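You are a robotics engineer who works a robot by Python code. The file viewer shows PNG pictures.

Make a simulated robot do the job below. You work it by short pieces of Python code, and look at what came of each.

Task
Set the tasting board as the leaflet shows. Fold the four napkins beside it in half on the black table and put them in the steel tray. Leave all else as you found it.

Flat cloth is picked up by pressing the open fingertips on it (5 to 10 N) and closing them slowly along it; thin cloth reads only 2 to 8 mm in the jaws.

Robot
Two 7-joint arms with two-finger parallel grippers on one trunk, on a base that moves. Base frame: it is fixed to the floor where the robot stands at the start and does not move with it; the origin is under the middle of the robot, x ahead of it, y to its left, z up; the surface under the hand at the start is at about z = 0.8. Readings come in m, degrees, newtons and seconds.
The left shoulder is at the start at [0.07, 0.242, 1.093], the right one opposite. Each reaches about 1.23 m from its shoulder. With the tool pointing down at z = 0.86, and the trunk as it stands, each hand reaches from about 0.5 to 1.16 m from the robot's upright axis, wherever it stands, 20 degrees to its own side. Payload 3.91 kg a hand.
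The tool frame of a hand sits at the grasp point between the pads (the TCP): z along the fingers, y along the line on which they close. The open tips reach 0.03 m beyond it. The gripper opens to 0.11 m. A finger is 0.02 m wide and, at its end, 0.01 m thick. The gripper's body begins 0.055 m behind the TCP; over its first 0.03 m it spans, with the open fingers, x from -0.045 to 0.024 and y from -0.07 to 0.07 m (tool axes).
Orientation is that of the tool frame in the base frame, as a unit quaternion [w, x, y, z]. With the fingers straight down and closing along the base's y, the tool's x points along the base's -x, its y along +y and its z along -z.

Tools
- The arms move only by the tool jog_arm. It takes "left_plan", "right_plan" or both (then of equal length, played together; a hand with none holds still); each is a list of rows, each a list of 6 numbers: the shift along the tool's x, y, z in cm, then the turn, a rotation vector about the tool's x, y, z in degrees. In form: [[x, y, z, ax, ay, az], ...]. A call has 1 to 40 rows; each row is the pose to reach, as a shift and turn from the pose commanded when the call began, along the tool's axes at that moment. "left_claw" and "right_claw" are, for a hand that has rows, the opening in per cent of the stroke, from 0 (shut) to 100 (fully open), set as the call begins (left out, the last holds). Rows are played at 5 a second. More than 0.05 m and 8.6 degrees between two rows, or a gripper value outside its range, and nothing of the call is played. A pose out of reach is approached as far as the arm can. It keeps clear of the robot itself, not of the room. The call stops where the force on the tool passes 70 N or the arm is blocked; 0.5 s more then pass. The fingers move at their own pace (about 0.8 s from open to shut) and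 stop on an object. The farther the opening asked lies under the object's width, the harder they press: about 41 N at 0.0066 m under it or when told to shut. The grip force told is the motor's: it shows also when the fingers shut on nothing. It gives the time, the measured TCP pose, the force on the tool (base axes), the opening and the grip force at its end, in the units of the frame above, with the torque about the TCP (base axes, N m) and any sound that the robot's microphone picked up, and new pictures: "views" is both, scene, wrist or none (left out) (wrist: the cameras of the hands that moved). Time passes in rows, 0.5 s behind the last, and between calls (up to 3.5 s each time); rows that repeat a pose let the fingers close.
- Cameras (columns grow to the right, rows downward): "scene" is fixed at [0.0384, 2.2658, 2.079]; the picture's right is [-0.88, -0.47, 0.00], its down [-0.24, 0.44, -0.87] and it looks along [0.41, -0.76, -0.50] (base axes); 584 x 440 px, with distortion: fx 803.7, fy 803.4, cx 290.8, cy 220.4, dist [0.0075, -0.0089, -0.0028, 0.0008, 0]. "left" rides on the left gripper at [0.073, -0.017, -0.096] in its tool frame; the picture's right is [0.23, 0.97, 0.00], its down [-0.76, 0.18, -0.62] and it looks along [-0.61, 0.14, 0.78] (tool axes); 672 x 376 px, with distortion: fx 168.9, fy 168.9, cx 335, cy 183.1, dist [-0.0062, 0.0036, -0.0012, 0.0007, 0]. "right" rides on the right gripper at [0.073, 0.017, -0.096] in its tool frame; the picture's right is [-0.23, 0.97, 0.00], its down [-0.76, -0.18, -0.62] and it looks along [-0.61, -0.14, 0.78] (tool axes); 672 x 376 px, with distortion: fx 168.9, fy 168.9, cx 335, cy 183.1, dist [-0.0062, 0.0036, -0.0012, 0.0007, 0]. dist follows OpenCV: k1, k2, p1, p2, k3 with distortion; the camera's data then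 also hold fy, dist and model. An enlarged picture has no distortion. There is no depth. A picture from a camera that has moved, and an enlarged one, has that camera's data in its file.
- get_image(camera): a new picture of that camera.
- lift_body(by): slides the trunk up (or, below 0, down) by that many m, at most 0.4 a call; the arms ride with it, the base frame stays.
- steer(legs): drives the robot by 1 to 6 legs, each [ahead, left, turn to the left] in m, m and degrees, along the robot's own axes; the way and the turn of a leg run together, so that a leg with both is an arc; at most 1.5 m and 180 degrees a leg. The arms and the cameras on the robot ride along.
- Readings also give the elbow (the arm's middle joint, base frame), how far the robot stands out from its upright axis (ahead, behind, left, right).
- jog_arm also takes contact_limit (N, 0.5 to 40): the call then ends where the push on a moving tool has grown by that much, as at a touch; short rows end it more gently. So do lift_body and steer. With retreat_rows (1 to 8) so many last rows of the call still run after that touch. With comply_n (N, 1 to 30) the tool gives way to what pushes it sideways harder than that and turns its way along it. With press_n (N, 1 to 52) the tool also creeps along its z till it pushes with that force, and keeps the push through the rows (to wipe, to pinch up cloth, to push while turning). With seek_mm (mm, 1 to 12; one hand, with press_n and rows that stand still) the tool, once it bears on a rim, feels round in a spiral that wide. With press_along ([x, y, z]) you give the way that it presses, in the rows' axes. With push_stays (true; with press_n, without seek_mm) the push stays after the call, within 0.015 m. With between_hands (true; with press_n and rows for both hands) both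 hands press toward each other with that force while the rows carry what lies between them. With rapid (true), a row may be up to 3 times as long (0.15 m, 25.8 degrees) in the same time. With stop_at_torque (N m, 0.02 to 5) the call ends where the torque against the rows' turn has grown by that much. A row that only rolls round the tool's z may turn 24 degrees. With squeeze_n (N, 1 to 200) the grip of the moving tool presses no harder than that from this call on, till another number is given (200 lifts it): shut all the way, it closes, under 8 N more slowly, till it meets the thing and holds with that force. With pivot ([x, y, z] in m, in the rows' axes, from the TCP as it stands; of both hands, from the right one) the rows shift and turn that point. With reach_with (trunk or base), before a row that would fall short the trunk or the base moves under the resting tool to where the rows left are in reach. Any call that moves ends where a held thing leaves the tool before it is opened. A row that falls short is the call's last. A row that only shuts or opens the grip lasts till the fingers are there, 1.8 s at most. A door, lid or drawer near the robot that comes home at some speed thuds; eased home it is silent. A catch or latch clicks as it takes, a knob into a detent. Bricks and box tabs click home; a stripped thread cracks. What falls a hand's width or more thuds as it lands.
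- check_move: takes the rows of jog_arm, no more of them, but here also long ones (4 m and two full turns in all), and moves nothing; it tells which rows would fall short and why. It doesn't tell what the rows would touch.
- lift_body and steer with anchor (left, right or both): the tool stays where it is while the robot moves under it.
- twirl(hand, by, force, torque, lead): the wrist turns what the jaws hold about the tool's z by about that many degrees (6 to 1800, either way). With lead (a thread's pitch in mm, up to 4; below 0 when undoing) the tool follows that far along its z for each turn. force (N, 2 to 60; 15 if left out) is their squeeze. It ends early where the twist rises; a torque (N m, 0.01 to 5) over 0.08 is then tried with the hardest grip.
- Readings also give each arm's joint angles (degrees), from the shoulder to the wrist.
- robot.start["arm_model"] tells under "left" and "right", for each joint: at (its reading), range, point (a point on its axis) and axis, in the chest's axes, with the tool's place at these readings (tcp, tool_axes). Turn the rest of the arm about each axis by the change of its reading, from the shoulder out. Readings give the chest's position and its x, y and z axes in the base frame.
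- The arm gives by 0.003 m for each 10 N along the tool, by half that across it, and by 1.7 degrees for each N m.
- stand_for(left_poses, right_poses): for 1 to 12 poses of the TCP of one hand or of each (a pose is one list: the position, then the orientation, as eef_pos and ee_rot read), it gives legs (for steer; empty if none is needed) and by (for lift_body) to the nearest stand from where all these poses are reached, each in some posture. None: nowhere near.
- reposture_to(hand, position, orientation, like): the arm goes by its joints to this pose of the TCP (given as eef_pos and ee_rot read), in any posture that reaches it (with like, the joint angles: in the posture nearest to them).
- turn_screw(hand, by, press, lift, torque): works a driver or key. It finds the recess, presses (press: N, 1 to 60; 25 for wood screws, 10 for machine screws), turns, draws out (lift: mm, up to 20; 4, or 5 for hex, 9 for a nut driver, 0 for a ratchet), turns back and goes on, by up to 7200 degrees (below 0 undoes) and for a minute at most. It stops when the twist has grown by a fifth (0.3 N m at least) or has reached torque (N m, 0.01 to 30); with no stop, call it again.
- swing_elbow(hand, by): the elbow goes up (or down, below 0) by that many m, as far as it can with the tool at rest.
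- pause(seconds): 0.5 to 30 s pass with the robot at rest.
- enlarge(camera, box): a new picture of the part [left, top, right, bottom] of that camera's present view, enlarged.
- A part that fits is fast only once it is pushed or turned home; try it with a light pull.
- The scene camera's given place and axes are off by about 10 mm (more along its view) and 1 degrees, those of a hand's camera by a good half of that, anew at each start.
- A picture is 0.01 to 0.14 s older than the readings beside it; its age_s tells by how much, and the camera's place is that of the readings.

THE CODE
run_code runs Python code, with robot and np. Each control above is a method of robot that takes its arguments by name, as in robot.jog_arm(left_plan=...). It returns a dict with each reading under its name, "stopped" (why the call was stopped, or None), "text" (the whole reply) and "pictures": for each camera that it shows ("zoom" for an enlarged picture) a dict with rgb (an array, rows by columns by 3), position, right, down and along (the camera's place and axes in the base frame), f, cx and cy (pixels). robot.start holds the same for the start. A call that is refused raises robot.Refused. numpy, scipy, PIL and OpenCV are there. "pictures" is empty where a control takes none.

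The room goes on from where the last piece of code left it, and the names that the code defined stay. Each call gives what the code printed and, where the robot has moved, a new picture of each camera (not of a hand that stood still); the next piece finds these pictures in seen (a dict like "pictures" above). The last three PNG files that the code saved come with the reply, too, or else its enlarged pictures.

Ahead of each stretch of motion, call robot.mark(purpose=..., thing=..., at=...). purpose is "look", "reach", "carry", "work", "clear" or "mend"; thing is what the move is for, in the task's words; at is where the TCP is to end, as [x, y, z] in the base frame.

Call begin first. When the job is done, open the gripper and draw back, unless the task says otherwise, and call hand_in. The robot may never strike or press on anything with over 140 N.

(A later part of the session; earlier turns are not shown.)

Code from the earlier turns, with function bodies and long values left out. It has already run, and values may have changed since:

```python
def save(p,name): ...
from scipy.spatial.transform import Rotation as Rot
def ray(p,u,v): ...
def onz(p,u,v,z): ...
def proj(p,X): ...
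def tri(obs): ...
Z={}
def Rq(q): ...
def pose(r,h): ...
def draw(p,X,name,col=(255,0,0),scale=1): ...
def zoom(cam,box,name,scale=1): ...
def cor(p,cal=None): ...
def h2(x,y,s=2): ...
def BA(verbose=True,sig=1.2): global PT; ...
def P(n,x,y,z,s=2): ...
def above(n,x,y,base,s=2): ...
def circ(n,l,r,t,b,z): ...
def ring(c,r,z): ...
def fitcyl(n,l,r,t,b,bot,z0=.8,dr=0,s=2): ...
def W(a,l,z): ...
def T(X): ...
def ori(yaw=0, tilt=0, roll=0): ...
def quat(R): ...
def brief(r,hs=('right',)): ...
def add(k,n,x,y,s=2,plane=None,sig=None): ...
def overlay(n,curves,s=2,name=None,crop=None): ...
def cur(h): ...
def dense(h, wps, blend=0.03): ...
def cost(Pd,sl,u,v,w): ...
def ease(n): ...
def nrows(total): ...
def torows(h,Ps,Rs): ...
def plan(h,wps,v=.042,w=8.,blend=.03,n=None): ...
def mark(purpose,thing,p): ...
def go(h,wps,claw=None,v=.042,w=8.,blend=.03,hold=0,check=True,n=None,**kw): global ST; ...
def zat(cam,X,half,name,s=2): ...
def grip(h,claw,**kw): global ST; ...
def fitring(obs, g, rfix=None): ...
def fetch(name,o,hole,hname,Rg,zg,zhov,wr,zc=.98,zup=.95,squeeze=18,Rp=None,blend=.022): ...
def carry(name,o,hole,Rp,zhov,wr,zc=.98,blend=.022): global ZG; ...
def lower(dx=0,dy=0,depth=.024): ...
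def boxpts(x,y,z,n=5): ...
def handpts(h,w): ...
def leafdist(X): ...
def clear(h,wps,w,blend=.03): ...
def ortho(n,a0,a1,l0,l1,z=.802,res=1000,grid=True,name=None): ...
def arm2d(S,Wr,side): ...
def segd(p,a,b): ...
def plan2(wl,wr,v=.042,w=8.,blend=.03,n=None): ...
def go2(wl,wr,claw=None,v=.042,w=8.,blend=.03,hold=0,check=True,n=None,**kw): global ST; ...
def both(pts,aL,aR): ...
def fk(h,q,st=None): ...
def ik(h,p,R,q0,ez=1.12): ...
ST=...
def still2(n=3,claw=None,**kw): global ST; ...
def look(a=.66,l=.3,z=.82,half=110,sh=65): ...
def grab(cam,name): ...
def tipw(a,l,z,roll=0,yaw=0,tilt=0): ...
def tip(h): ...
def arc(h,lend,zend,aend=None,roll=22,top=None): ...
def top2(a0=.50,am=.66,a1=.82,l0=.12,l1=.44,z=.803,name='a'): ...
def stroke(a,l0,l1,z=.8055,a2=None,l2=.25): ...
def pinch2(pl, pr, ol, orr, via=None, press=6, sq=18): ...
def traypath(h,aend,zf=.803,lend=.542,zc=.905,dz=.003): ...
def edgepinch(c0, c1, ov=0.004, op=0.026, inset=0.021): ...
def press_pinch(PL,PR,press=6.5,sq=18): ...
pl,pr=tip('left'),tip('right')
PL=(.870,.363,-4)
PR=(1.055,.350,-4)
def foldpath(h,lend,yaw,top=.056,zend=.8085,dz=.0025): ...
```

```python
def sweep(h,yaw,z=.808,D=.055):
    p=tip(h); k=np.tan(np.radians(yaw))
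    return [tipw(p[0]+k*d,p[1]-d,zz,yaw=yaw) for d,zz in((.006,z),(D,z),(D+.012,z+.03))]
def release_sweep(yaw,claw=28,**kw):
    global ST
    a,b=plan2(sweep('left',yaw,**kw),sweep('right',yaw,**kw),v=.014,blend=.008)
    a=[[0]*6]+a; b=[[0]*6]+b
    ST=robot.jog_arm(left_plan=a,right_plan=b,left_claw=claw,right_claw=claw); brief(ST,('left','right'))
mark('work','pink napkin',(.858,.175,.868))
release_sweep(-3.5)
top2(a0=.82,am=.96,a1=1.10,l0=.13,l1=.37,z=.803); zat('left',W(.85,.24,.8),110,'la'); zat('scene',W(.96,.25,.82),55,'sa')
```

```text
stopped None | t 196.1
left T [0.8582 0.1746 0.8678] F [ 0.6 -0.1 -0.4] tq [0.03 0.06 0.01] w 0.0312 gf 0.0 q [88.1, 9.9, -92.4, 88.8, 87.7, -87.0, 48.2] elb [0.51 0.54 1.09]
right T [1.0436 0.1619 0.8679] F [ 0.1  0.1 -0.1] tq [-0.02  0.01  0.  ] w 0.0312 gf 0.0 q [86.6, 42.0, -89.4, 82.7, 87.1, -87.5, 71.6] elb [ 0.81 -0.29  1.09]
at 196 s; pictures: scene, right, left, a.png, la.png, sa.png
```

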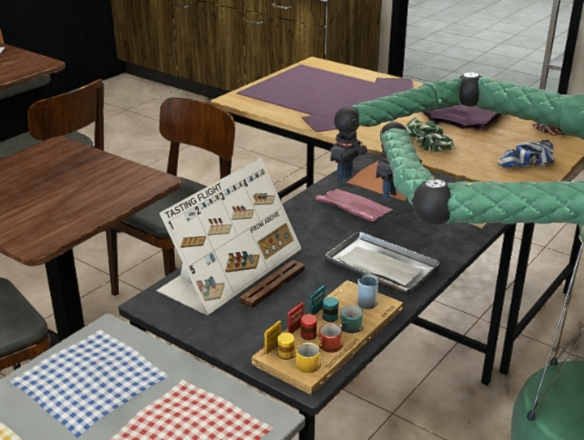

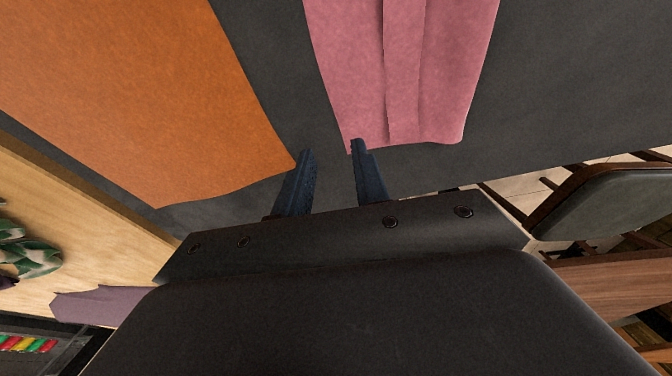

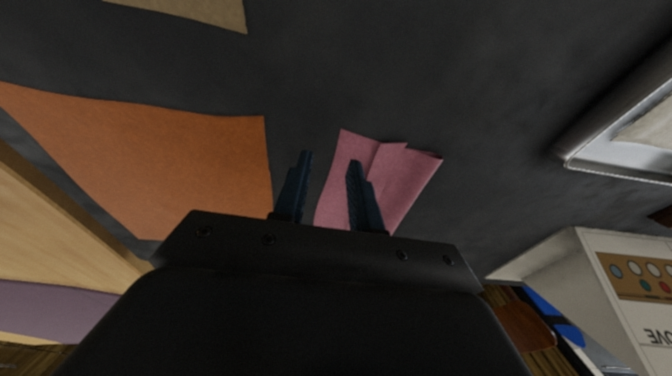

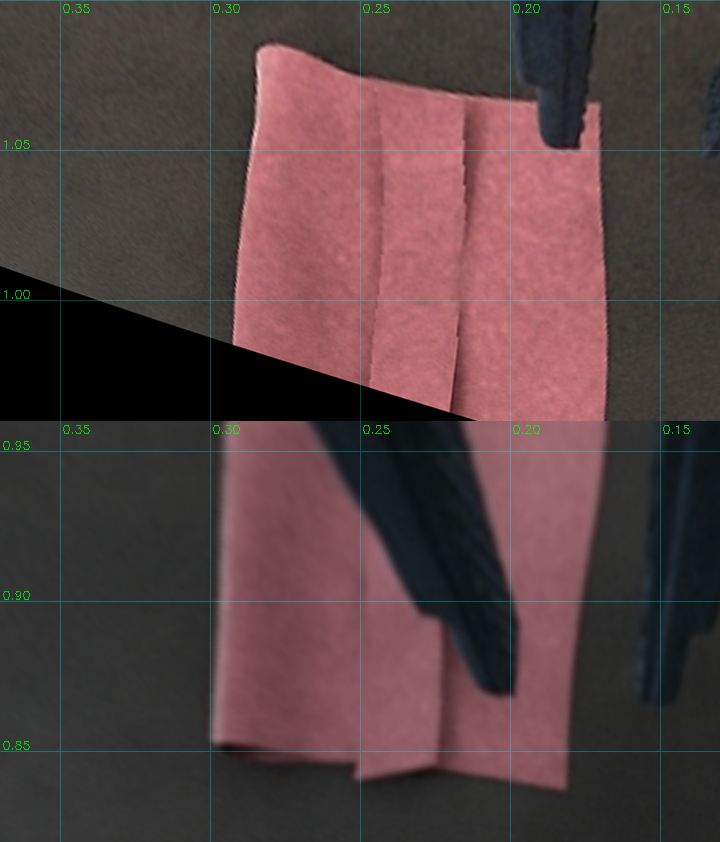

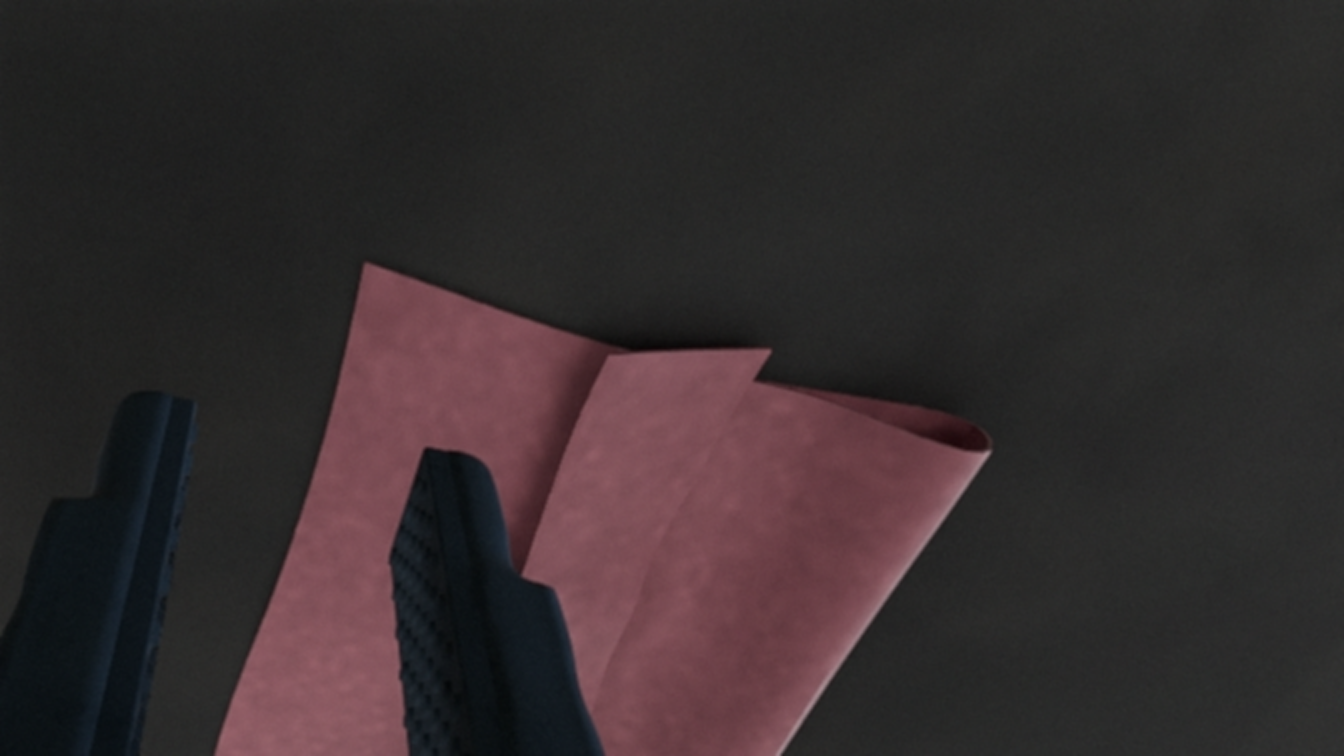

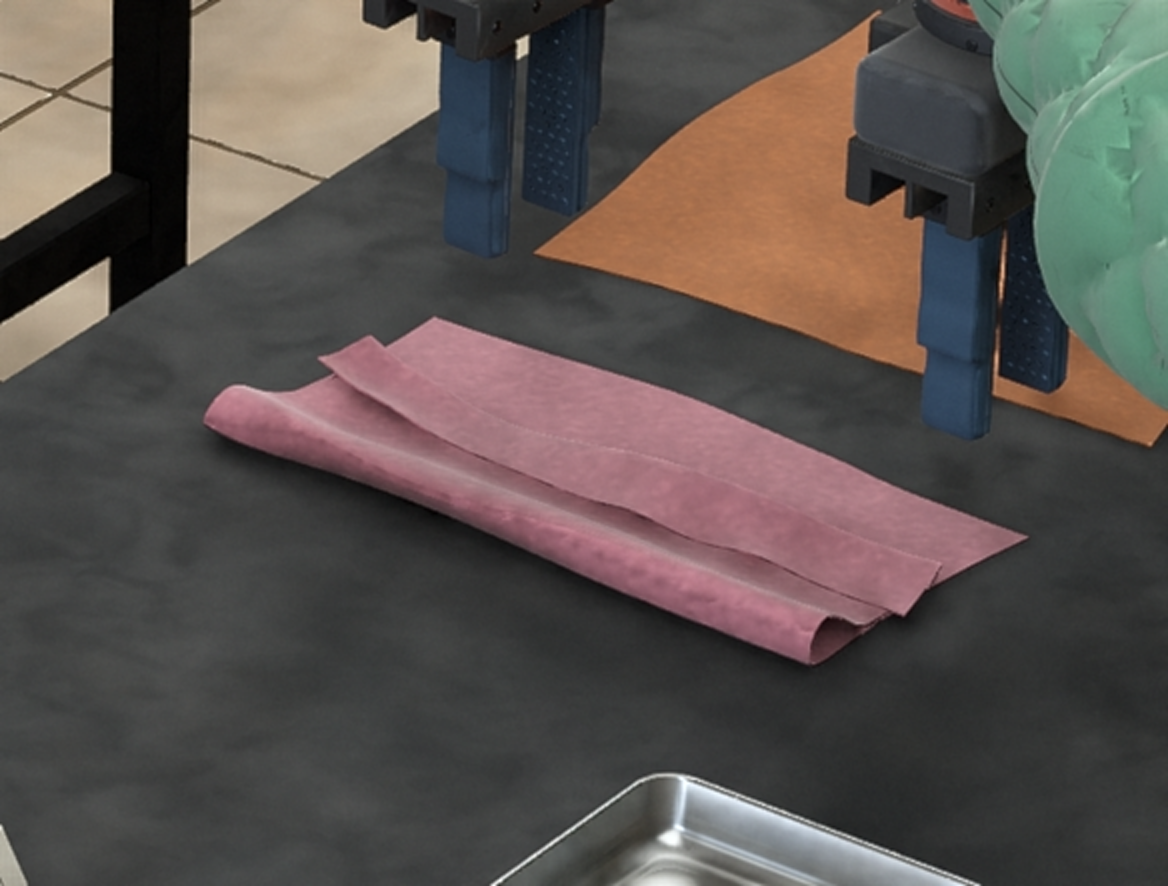

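```python
print([ (T(X),np.round(e,4)) for X,e in [tri([(cor(Z['la']),*h2(771,349)),(cor(Z['sa']),*h2(903,616))]),tri([(cor(Z['la']),*h2(608,355)),(cor(Z['sa']),*h2(941,565))])]])
def stroke2(a,l0,l1,yaw,z=.805,lh=None):
    k=np.tan(np.radians(yaw))
    return [tipw(a,l0,z+.025,yaw=yaw),tipw(a,l0,z,yaw=yaw),tipw(a+k*(l0-l1),l1,z,yaw=yaw),tipw(a+k*(l0-l1),l1-.006,z+.025,yaw=yaw),tipw(a+.004,lh,.845,yaw=yaw)]
mark('work','pink napkin',(.862,.19,.835))
go2(stroke2(.866,.266,.192,-3.5,lh=.27),stroke2(1.05,.258,.183,-3.5,lh=.26),claw=2,v=.018,blend=.005)
top2(a0=.82,am=.96,a1=1.10,l0=.13,l1=.37,z=.803); zat('left',W(.85,.24,.8),110,'la'); zat('scene',W(.96,.25,.82),55,'sa')
```

```text
[(array([0.8416, 0.2527, 0.8021]), array([0.0003, 0.0003])), (array([0.8456, 0.2243, 0.806 ]), array([0.0003, 0.0003]))]
stopped None | t 200.3
left T [0.8705 0.2702 0.8754] F [ 0.5 -0.  -0.2] tq [0.01 0.05 0.01] w 0.0032 gf 0.0 q [88.6, 16.0, -92.0, 87.4, 88.0, -87.1, 40.2] elb [0.47 0.59 1.1 ]
right T [1.0535 0.2606 0.8735] F [-0.1 -0.2 -0.1] tq [ 0.04 -0.02  0.  ] w 0.002 gf 0.1 q [87.3, 31.5, -89.5, 72.1, 87.3, -88.4, 71.6] elb [ 0.82 -0.19  1.09]
   rows 19 err [array([0.5, 0.2, 0.4]), array([-0.5,  0.6, -1.5])]
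at 200 s; pictures: scene, right, left, a.png, la.png, sa.png
```

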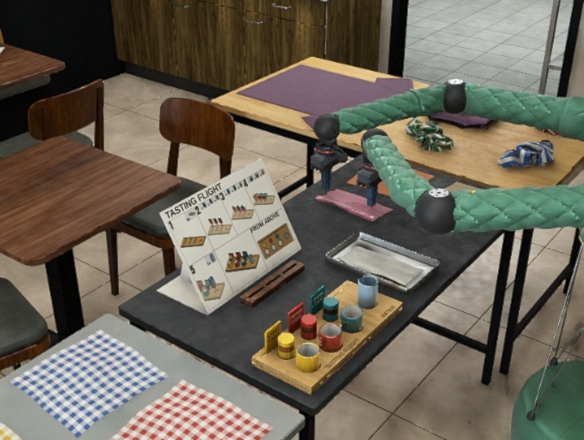

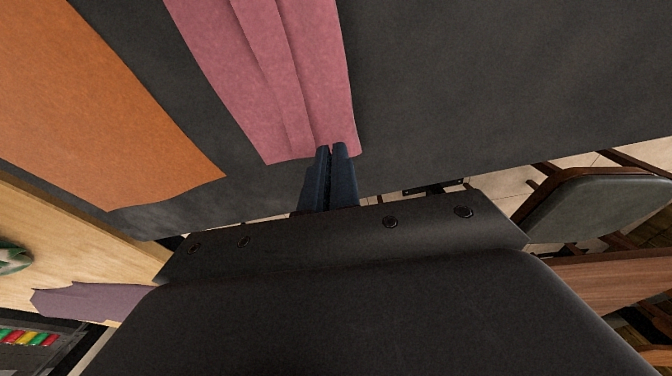

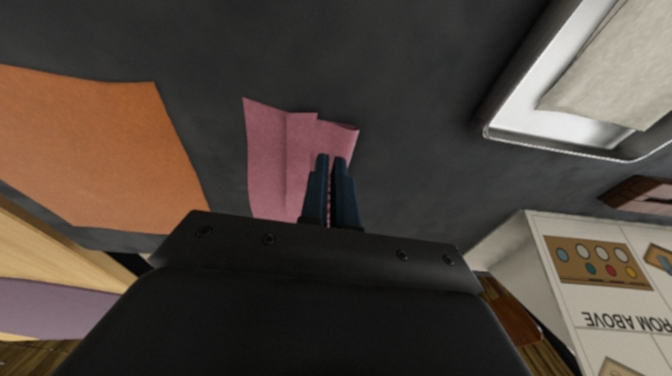

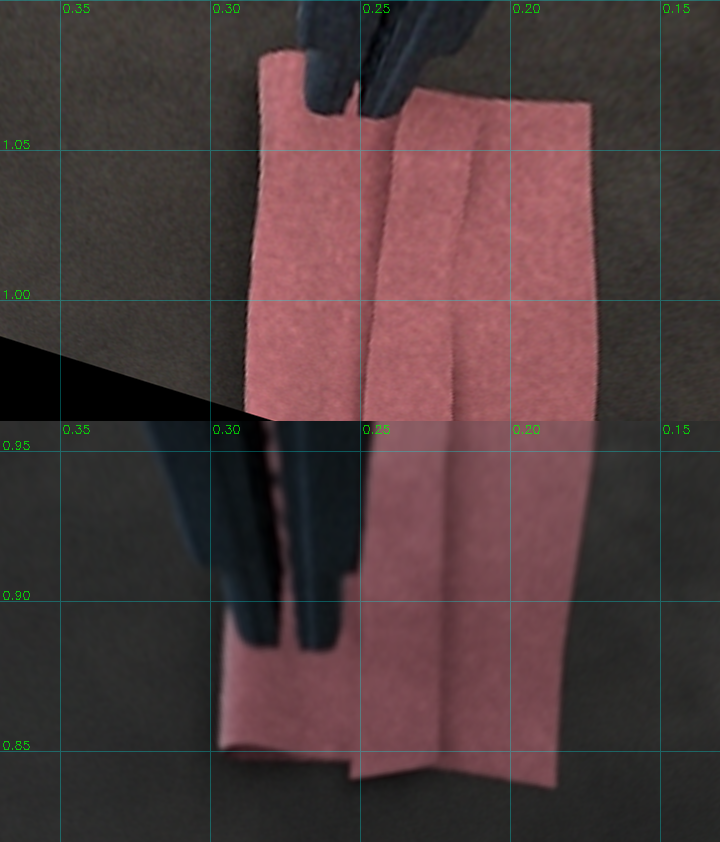

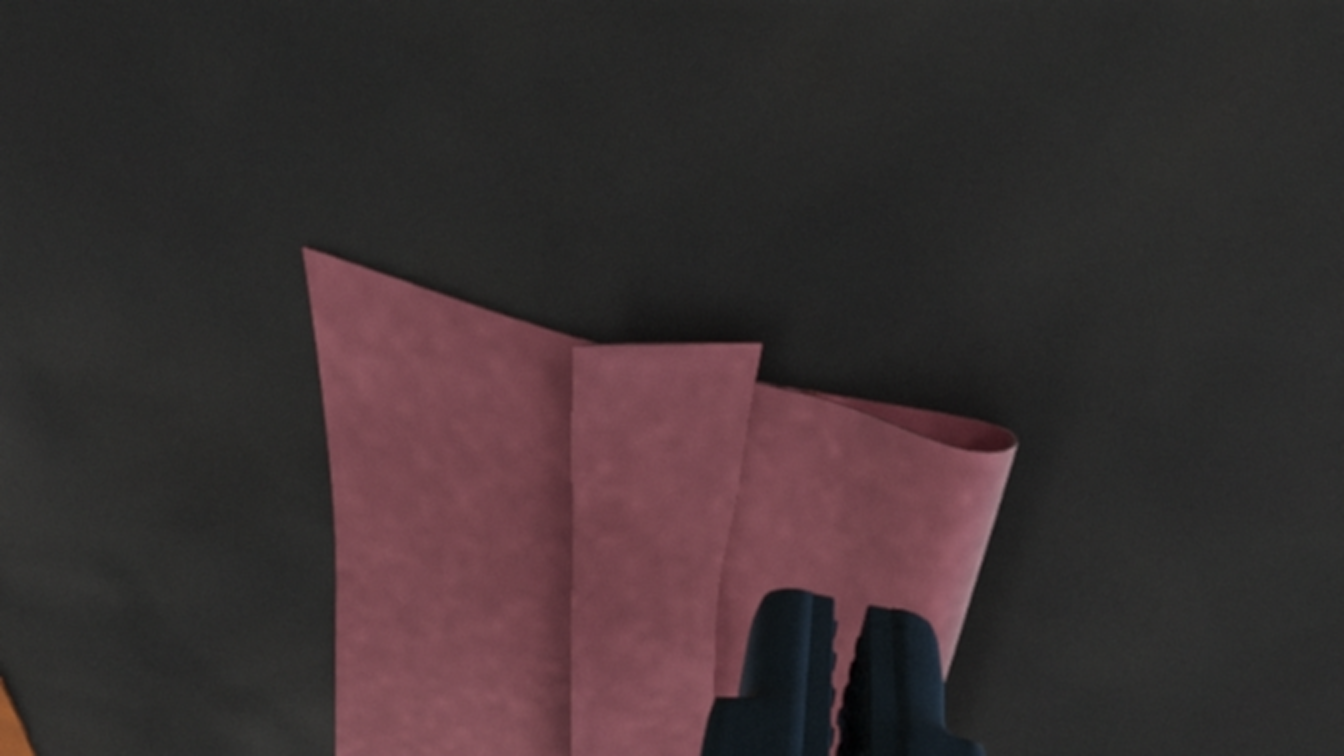

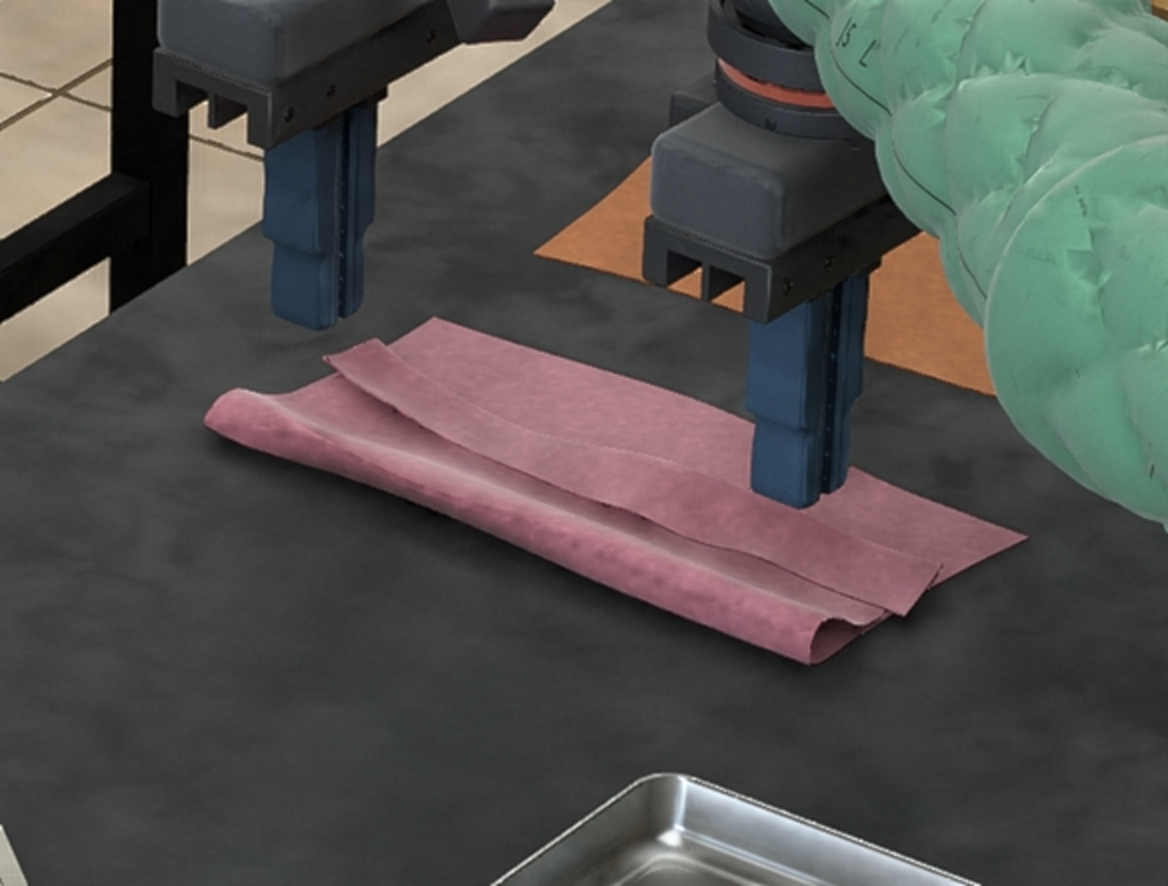

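```python
PL=(.868,.2505,-3.5); PR=(1.048,.2385,-3.5)
mark('mend','pink napkin',(.866,.213,.831))
go2([tipw(*PL[:2],.82,yaw=-3.5),tipw(*PL[:2],.803,yaw=-3.5)],[tipw(*PR[:2],.82,yaw=-3.5),tipw(*PR[:2],.803,yaw=-3.5)],v=.02,blend=.005)
still2(3,press_n=4)
pl,pr=tip('left'),tip('right')
go2([tipw(pl[0]-.001,pl[1]-.018,pl[2],yaw=-3.5)],[tipw(pr[0]-.001,pr[1]-.018,pr[2],yaw=-3.5)],claw=26,n=2,hold=1,check=False,press_n=4)
top2(a0=.82,am=.96,a1=1.10,l0=.13,l1=.37,z=.803); zat('left',W(.85,.24,.8),110,'la'); zat('scene',W(.96,.25,.82),55,'sa')
```

```text
stopped None | t 202.2
left T [0.8679 0.2498 0.8329] F [ 0.5 -0.   0. ] tq [0.03 0.03 0.01] w 0.0032 gf 0.0 q [85.9, 14.5, -93.0, 87.1, 85.7, -85.6, 42.1] elb [0.48 0.57 1.07]
right T [1.0483 0.2389 0.8331] F [ 0.2  0.1 -0.2] tq [-0.01  0.03  0.  ] w 0.002 gf 0.2 q [84.5, 33.8, -89.3, 74.5, 85.9, -86.2, 71.7] elb [ 0.82 -0.21  1.07]
   rows 4 err [array([-0.1, -0.7, -0.1]), array([0.3, 0.4, 0.1])]
stopped None | t 203.2
left T [0.8675 0.2504 0.8322] F [1.1 0.9 3.6] tq [-0.02  0.04  0.01] w 0.0018 gf 0.0 q [85.7, 14.7, -92.9, 87.1, 85.6, -85.3, 41.9] elb [0.48 0.58 1.07]
right T [1.0483 0.2388 0.8318] F [ 0.3 -0.3  6.2] tq [-0.08  0.01  0.  ] w 0.002 gf 0.9 q [84.4, 33.7, -89.3, 74.3, 85.8, -86.0, 71.7] elb [ 0.82 -0.21  1.07]
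stopped None | t 204.3
left T [0.8672 0.2321 0.8324] F [1.1 1.5 3.6] tq [-0.02  0.05  0.01] w 0.0288 gf 0.0 q [85.7, 13.3, -93.0, 87.2, 85.1, -85.8, 43.0] elb [0.49 0.56 1.07]
right T [1.0471 0.2217 0.8319] F [-0.4  1.5  4.3] tq [-0.05  0.03  0.  ] w 0.0288 gf 0.1 q [84.2, 35.5, -89.0, 76.2, 85.6, -86.2, 71.7] elb [ 0.82 -0.23  1.07]
   rows 3 err [array([ 0.6, -0.1,  0.2]), array([-0.2,  0.8,  0.1])]
at 204 s; pictures: scene, right, left, a.png, la.png, sa.png
```

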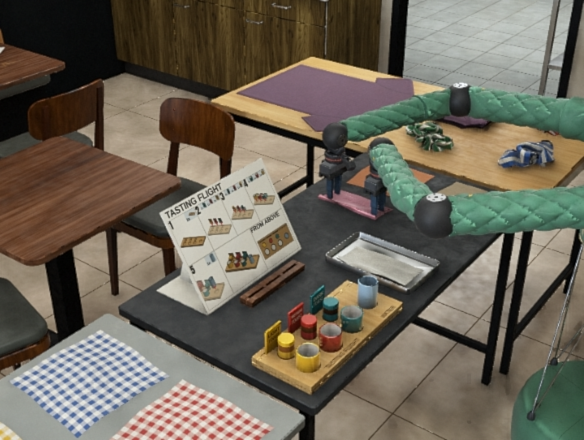

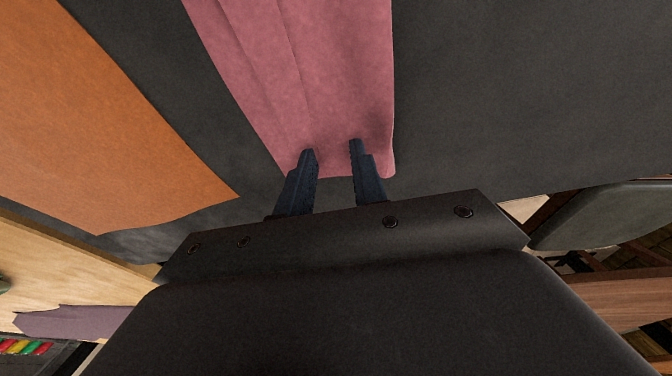

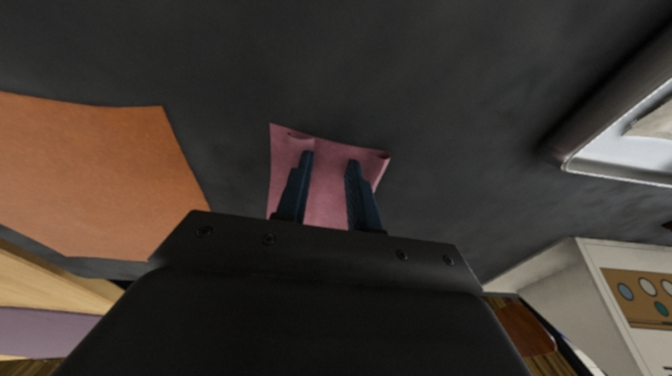

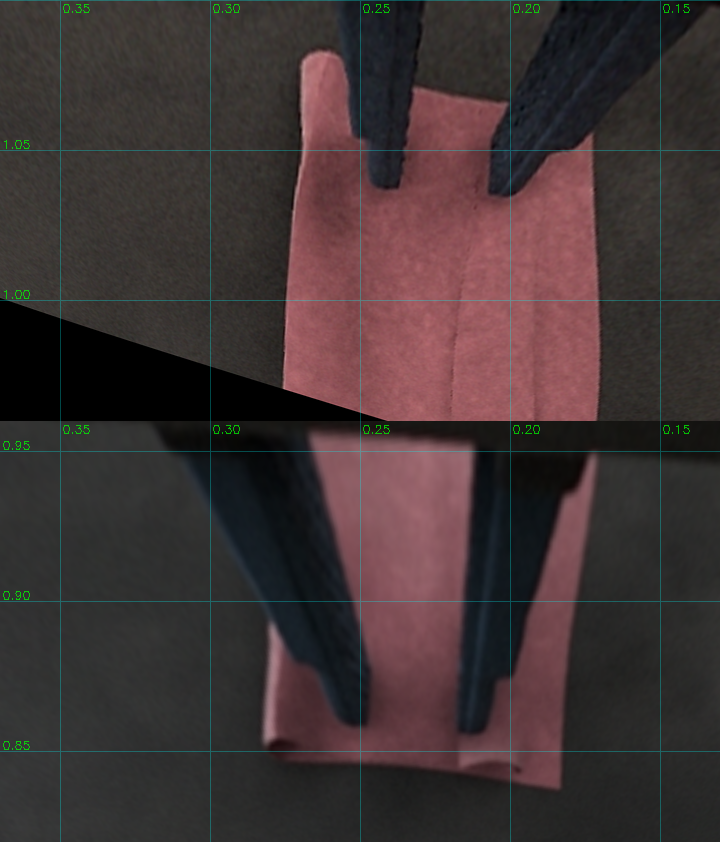

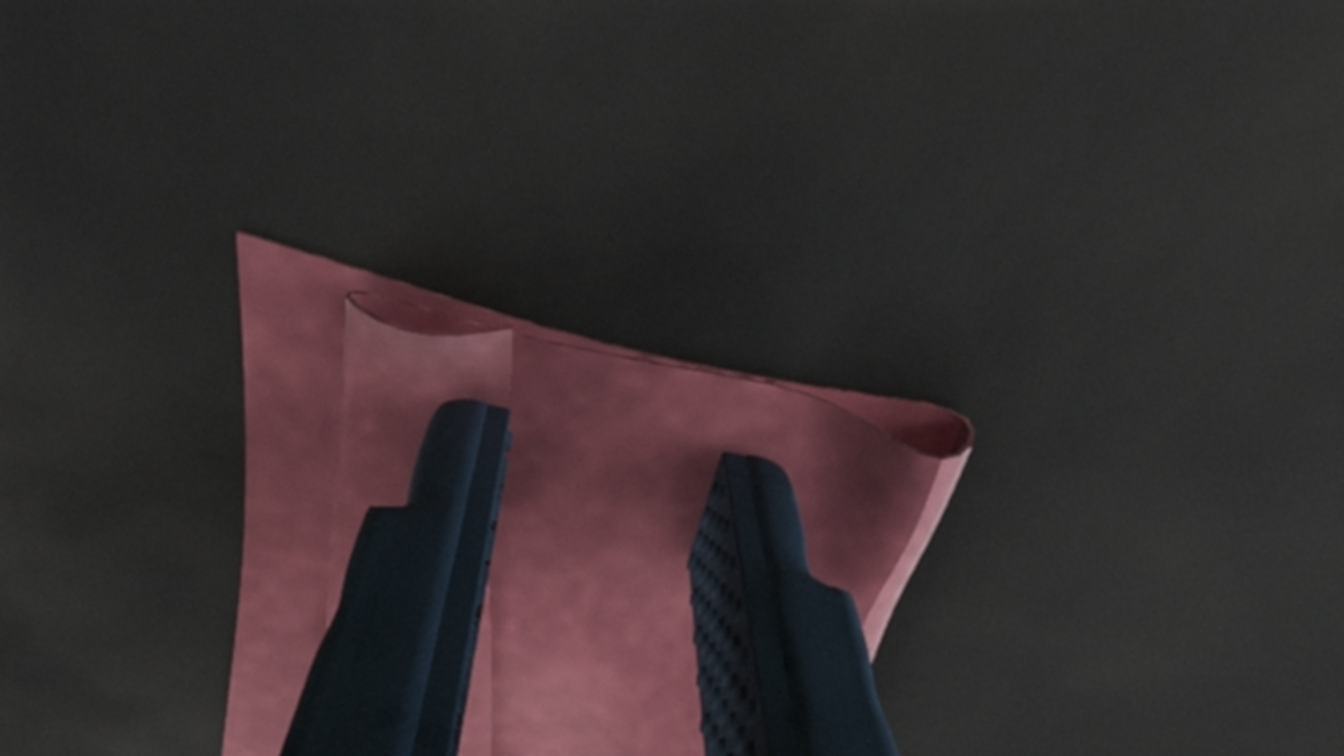

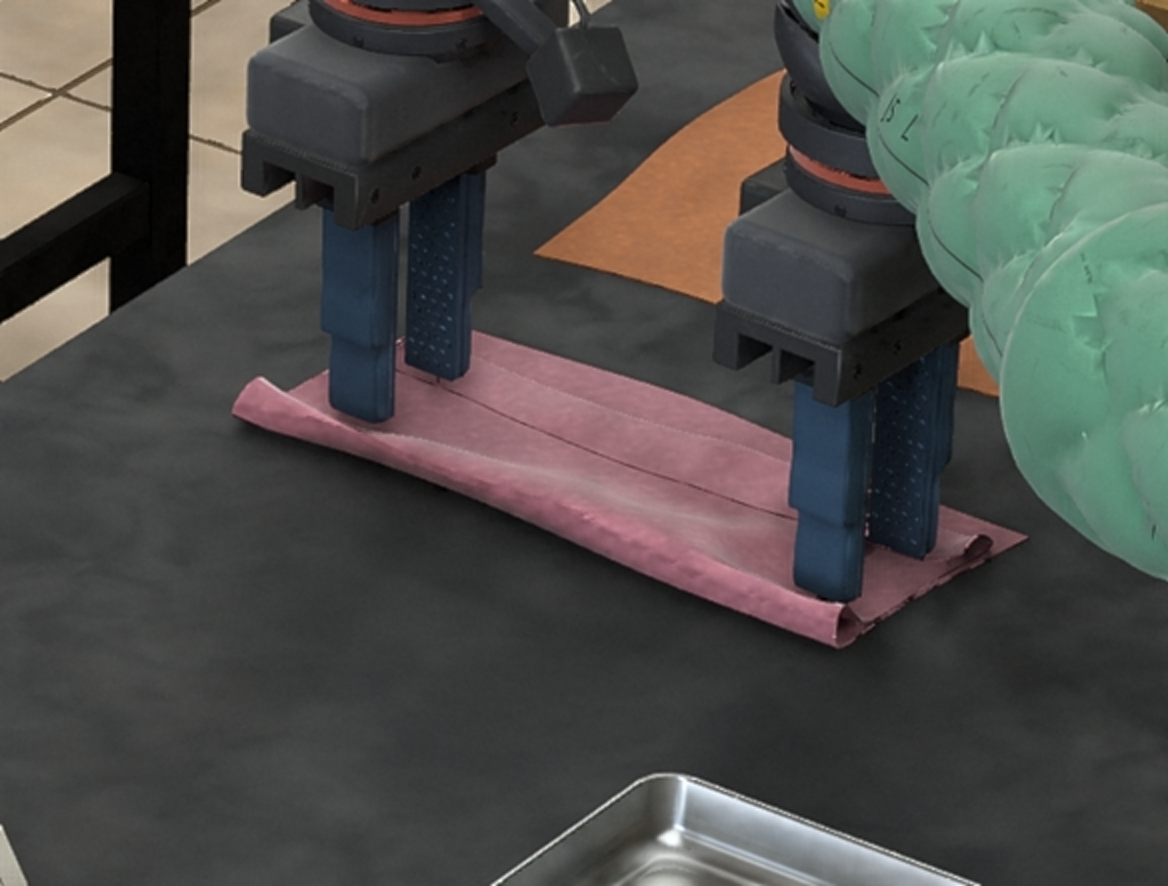

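```python
def rollrows(deg,dl=0,n=1):
    # rows for both hands: roll about the table's ahead axis at the fingertips, shift along the closing line
    out=[]
    for h in('left','right'):
        t,R=cur(h); rows=[]
        for s in np.linspace(0,1,n+1)[1:]:
            Q=Rot.from_rotvec(-R[:,0]*np.radians(deg*s)).as_matrix(); c=t+.03*R[:,2]; y=R[:,1]*[1,1,0]
            rows+=torows(h,[c+Q@(t-c)+y*dl*s],[Q@R])
        out.append(rows)
    return out
def lean(h): R=cur(h)[1]; return round(float(np.degrees(np.arcsin(R[2,1]))),2)
print(lean('left'),lean('right'))
a,b=rollrows(-1.1)
ST=robot.jog_arm(left_plan=a*4,right_plan=b*4,press_n=8); brief(ST,('left','right')); print(lean('left'),lean('right'))
for h in('left','right'):
    F=T(ST[h+'_wrist_force']); tq=T(ST[h+'_torque']); print(h,'load centre mm',(tq[0]-.03*F[1])/F[2]*1000)
```

```text
0.35 -0.02
stopped None | t 205.4
left T [0.8671 0.2326 0.8319] F [2.3 2.3 8.6] tq [0.07 0.01 0.  ] w 0.0288 gf 0.0 q [85.3, 13.5, -92.5, 87.0, 85.5, -85.3, 42.5] elb [0.49 0.57 1.07]
right T [1.0471 0.2222 0.8316] F [-1.5  0.2  8.2] tq [-0.01  0.05 -0.03] w 0.0288 gf 0.2 q [84.3, 35.1, -89.3, 75.8, 85.3, -86.7, 71.7] elb [ 0.82 -0.23  1.07]
-0.68 -0.91
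left load centre mm 0.01866157788499559
right load centre mm -2.742847361527097
at 205 s; pictures: scene
```

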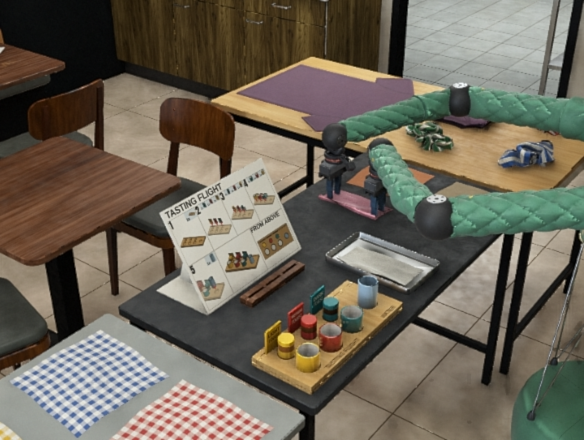

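```python
a,b=rollrows(0,-.0125,2)
ST=robot.jog_arm(left_plan=a+a[-1:],right_plan=b+b[-1:],left_claw=49,right_claw=49,press_n=8); brief(ST,('left','right')); print(lean('left'),lean('right'))
for h in('left','right'):
    F=T(ST[h+'_wrist_force']); tq=T(ST[h+'_torque']); print(h,'load centre mm',(tq[0]-.03*F[1])/F[2]*1000)
top2(a0=.82,am=.96,a1=1.10,l0=.13,l1=.37,z=.803); zat('left',W(.85,.22,.8),100,'la'); zat('scene',W(.96,.25,.82),55,'sa')
```

```text
stopped None | t 206.3
left T [0.8665 0.2213 0.8319] F [0.7 2.9 7.1] tq [ 0.13  0.06 -0.01] w 0.0536 gf 0.1 q [85.3, 12.7, -92.5, 87.1, 85.2, -85.6, 43.4] elb [0.49 0.56 1.07]
right T [1.0464 0.2104 0.8315] F [0.7 3.3 7.5] tq [ 0.07 -0.08  0.01] w 0.0538 gf 0.0 q [84.1, 36.6, -89.0, 77.3, 85.2, -86.5, 71.5] elb [ 0.82 -0.24  1.07]
-0.46 -0.46
left load centre mm 4.520149240011563
right load centre mm -2.5834663562333864
at 206 s; pictures: scene, right, left, a.png, la.png, sa.png
```

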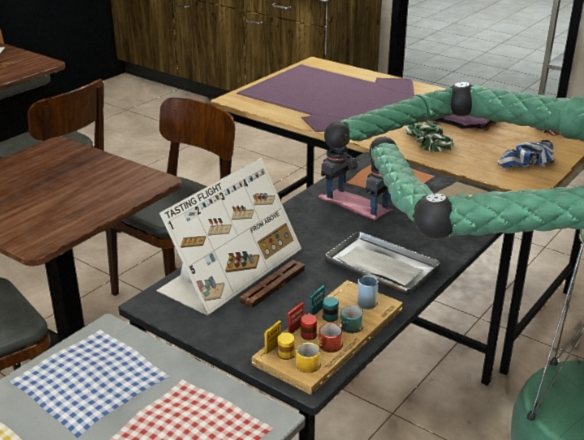

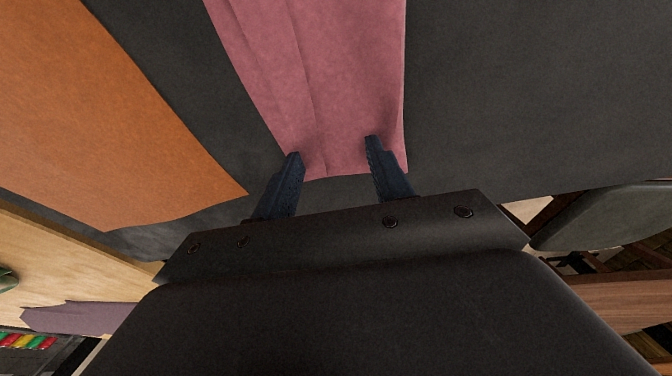

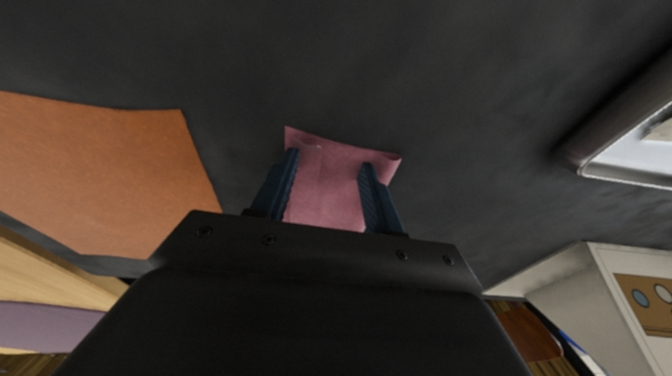

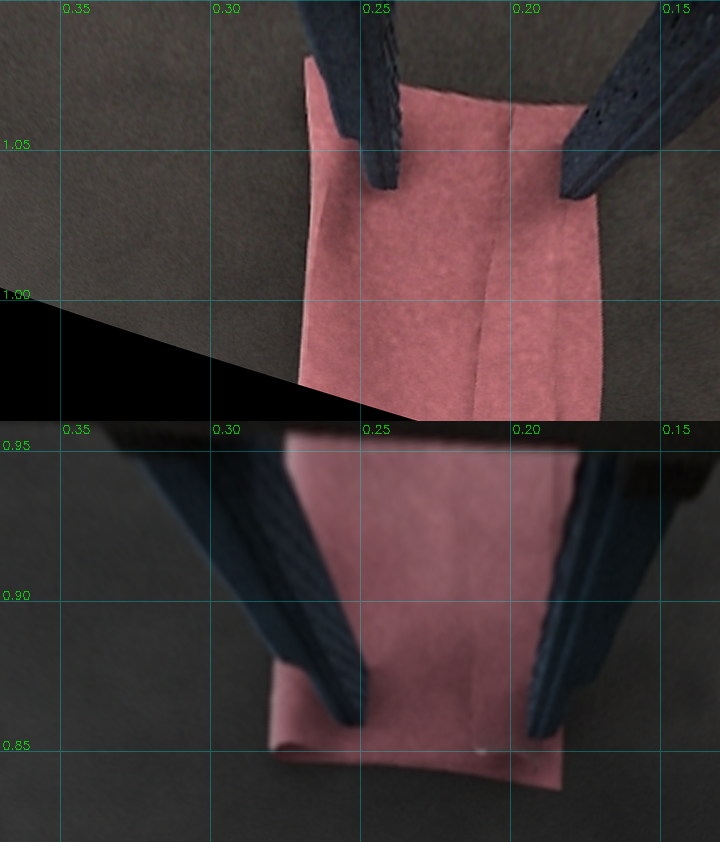

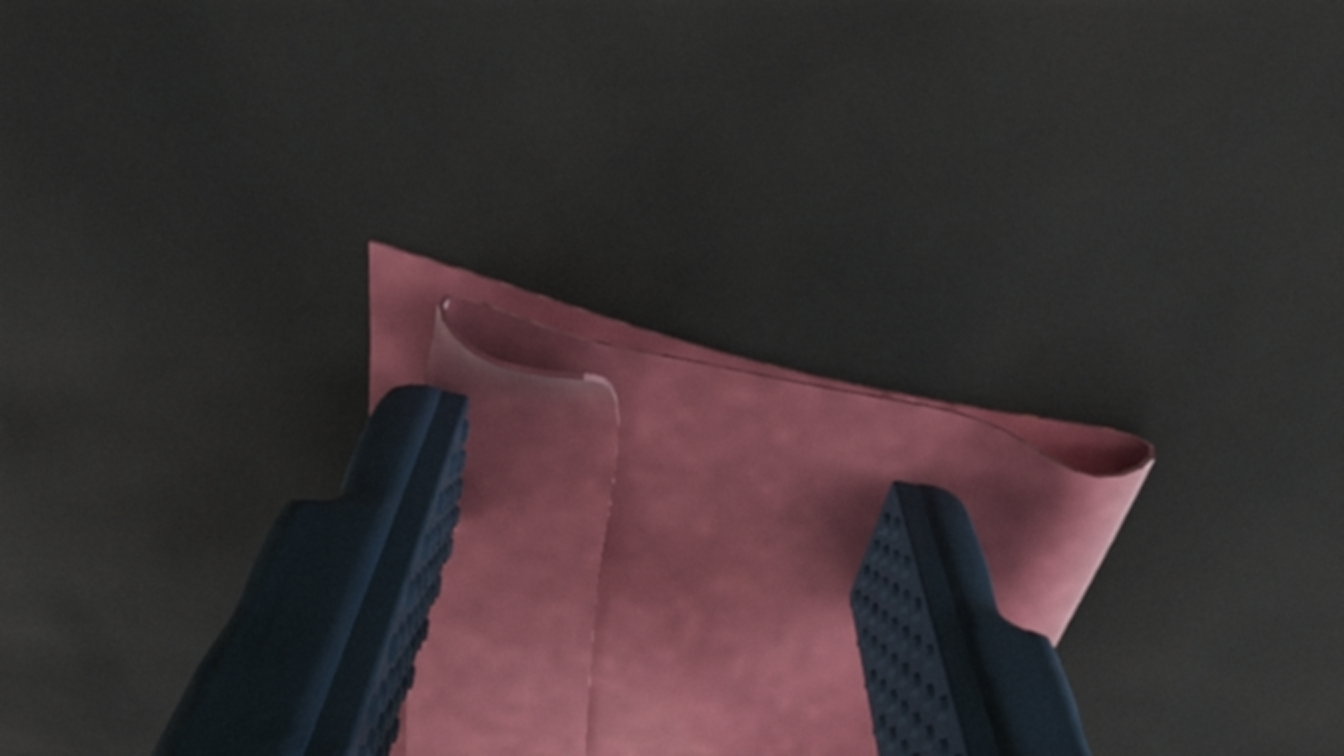

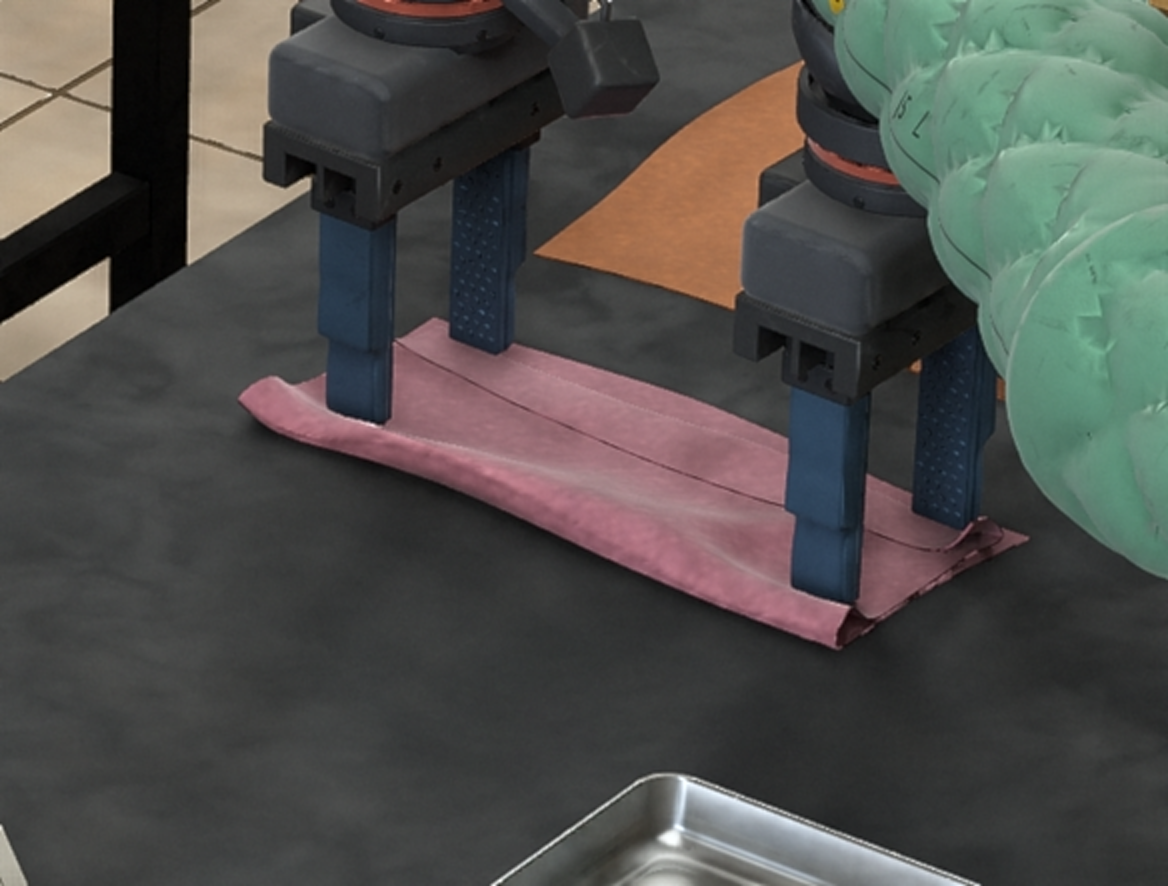

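```python
pl,pr=tip('left'),tip('right')
mark('mend','pink napkin',(.872,.275,.831))
go2([tipw(pl[0],pl[1],.83,yaw=-3.5),tipw(.872,.273,.835,yaw=-3.5)],[tipw(pr[0],pr[1],.83,yaw=-3.5),tipw(1.052,.262,.835,yaw=-3.5)],v=.025,blend=.012)
top2(a0=.82,am=.96,a1=1.10,l0=.13,l1=.37,z=.806); zat('left',W(.85,.24,.8),100,'la'); zat('scene',W(.96,.25,.82),55,'sa')
```

```text
stopped None | t 207.9
left T [0.8713 0.2717 0.8609] F [ 0.1 -0.1 -0.2] tq [0.02 0.   0.01] w 0.0536 gf 0.1 q [86.9, 16.0, -91.3, 86.9, 86.8, -87.3, 40.2] elb [0.47 0.59 1.08]
right T [1.0526 0.2603 0.861 ] F [ 0.4  0.3 -0.3] tq [-0.02  0.03 -0.01] w 0.0538 gf 0.2 q [85.4, 31.3, -87.5, 71.9, 85.6, -89.0, 71.4] elb [ 0.82 -0.19  1.08]
   rows 5 err [array([-0.7, -1.3, -4.1]), array([ 0.6, -1.7, -4. ])]
at 208 s; pictures: scene, right, left, a.png, la.png, sa.png
```

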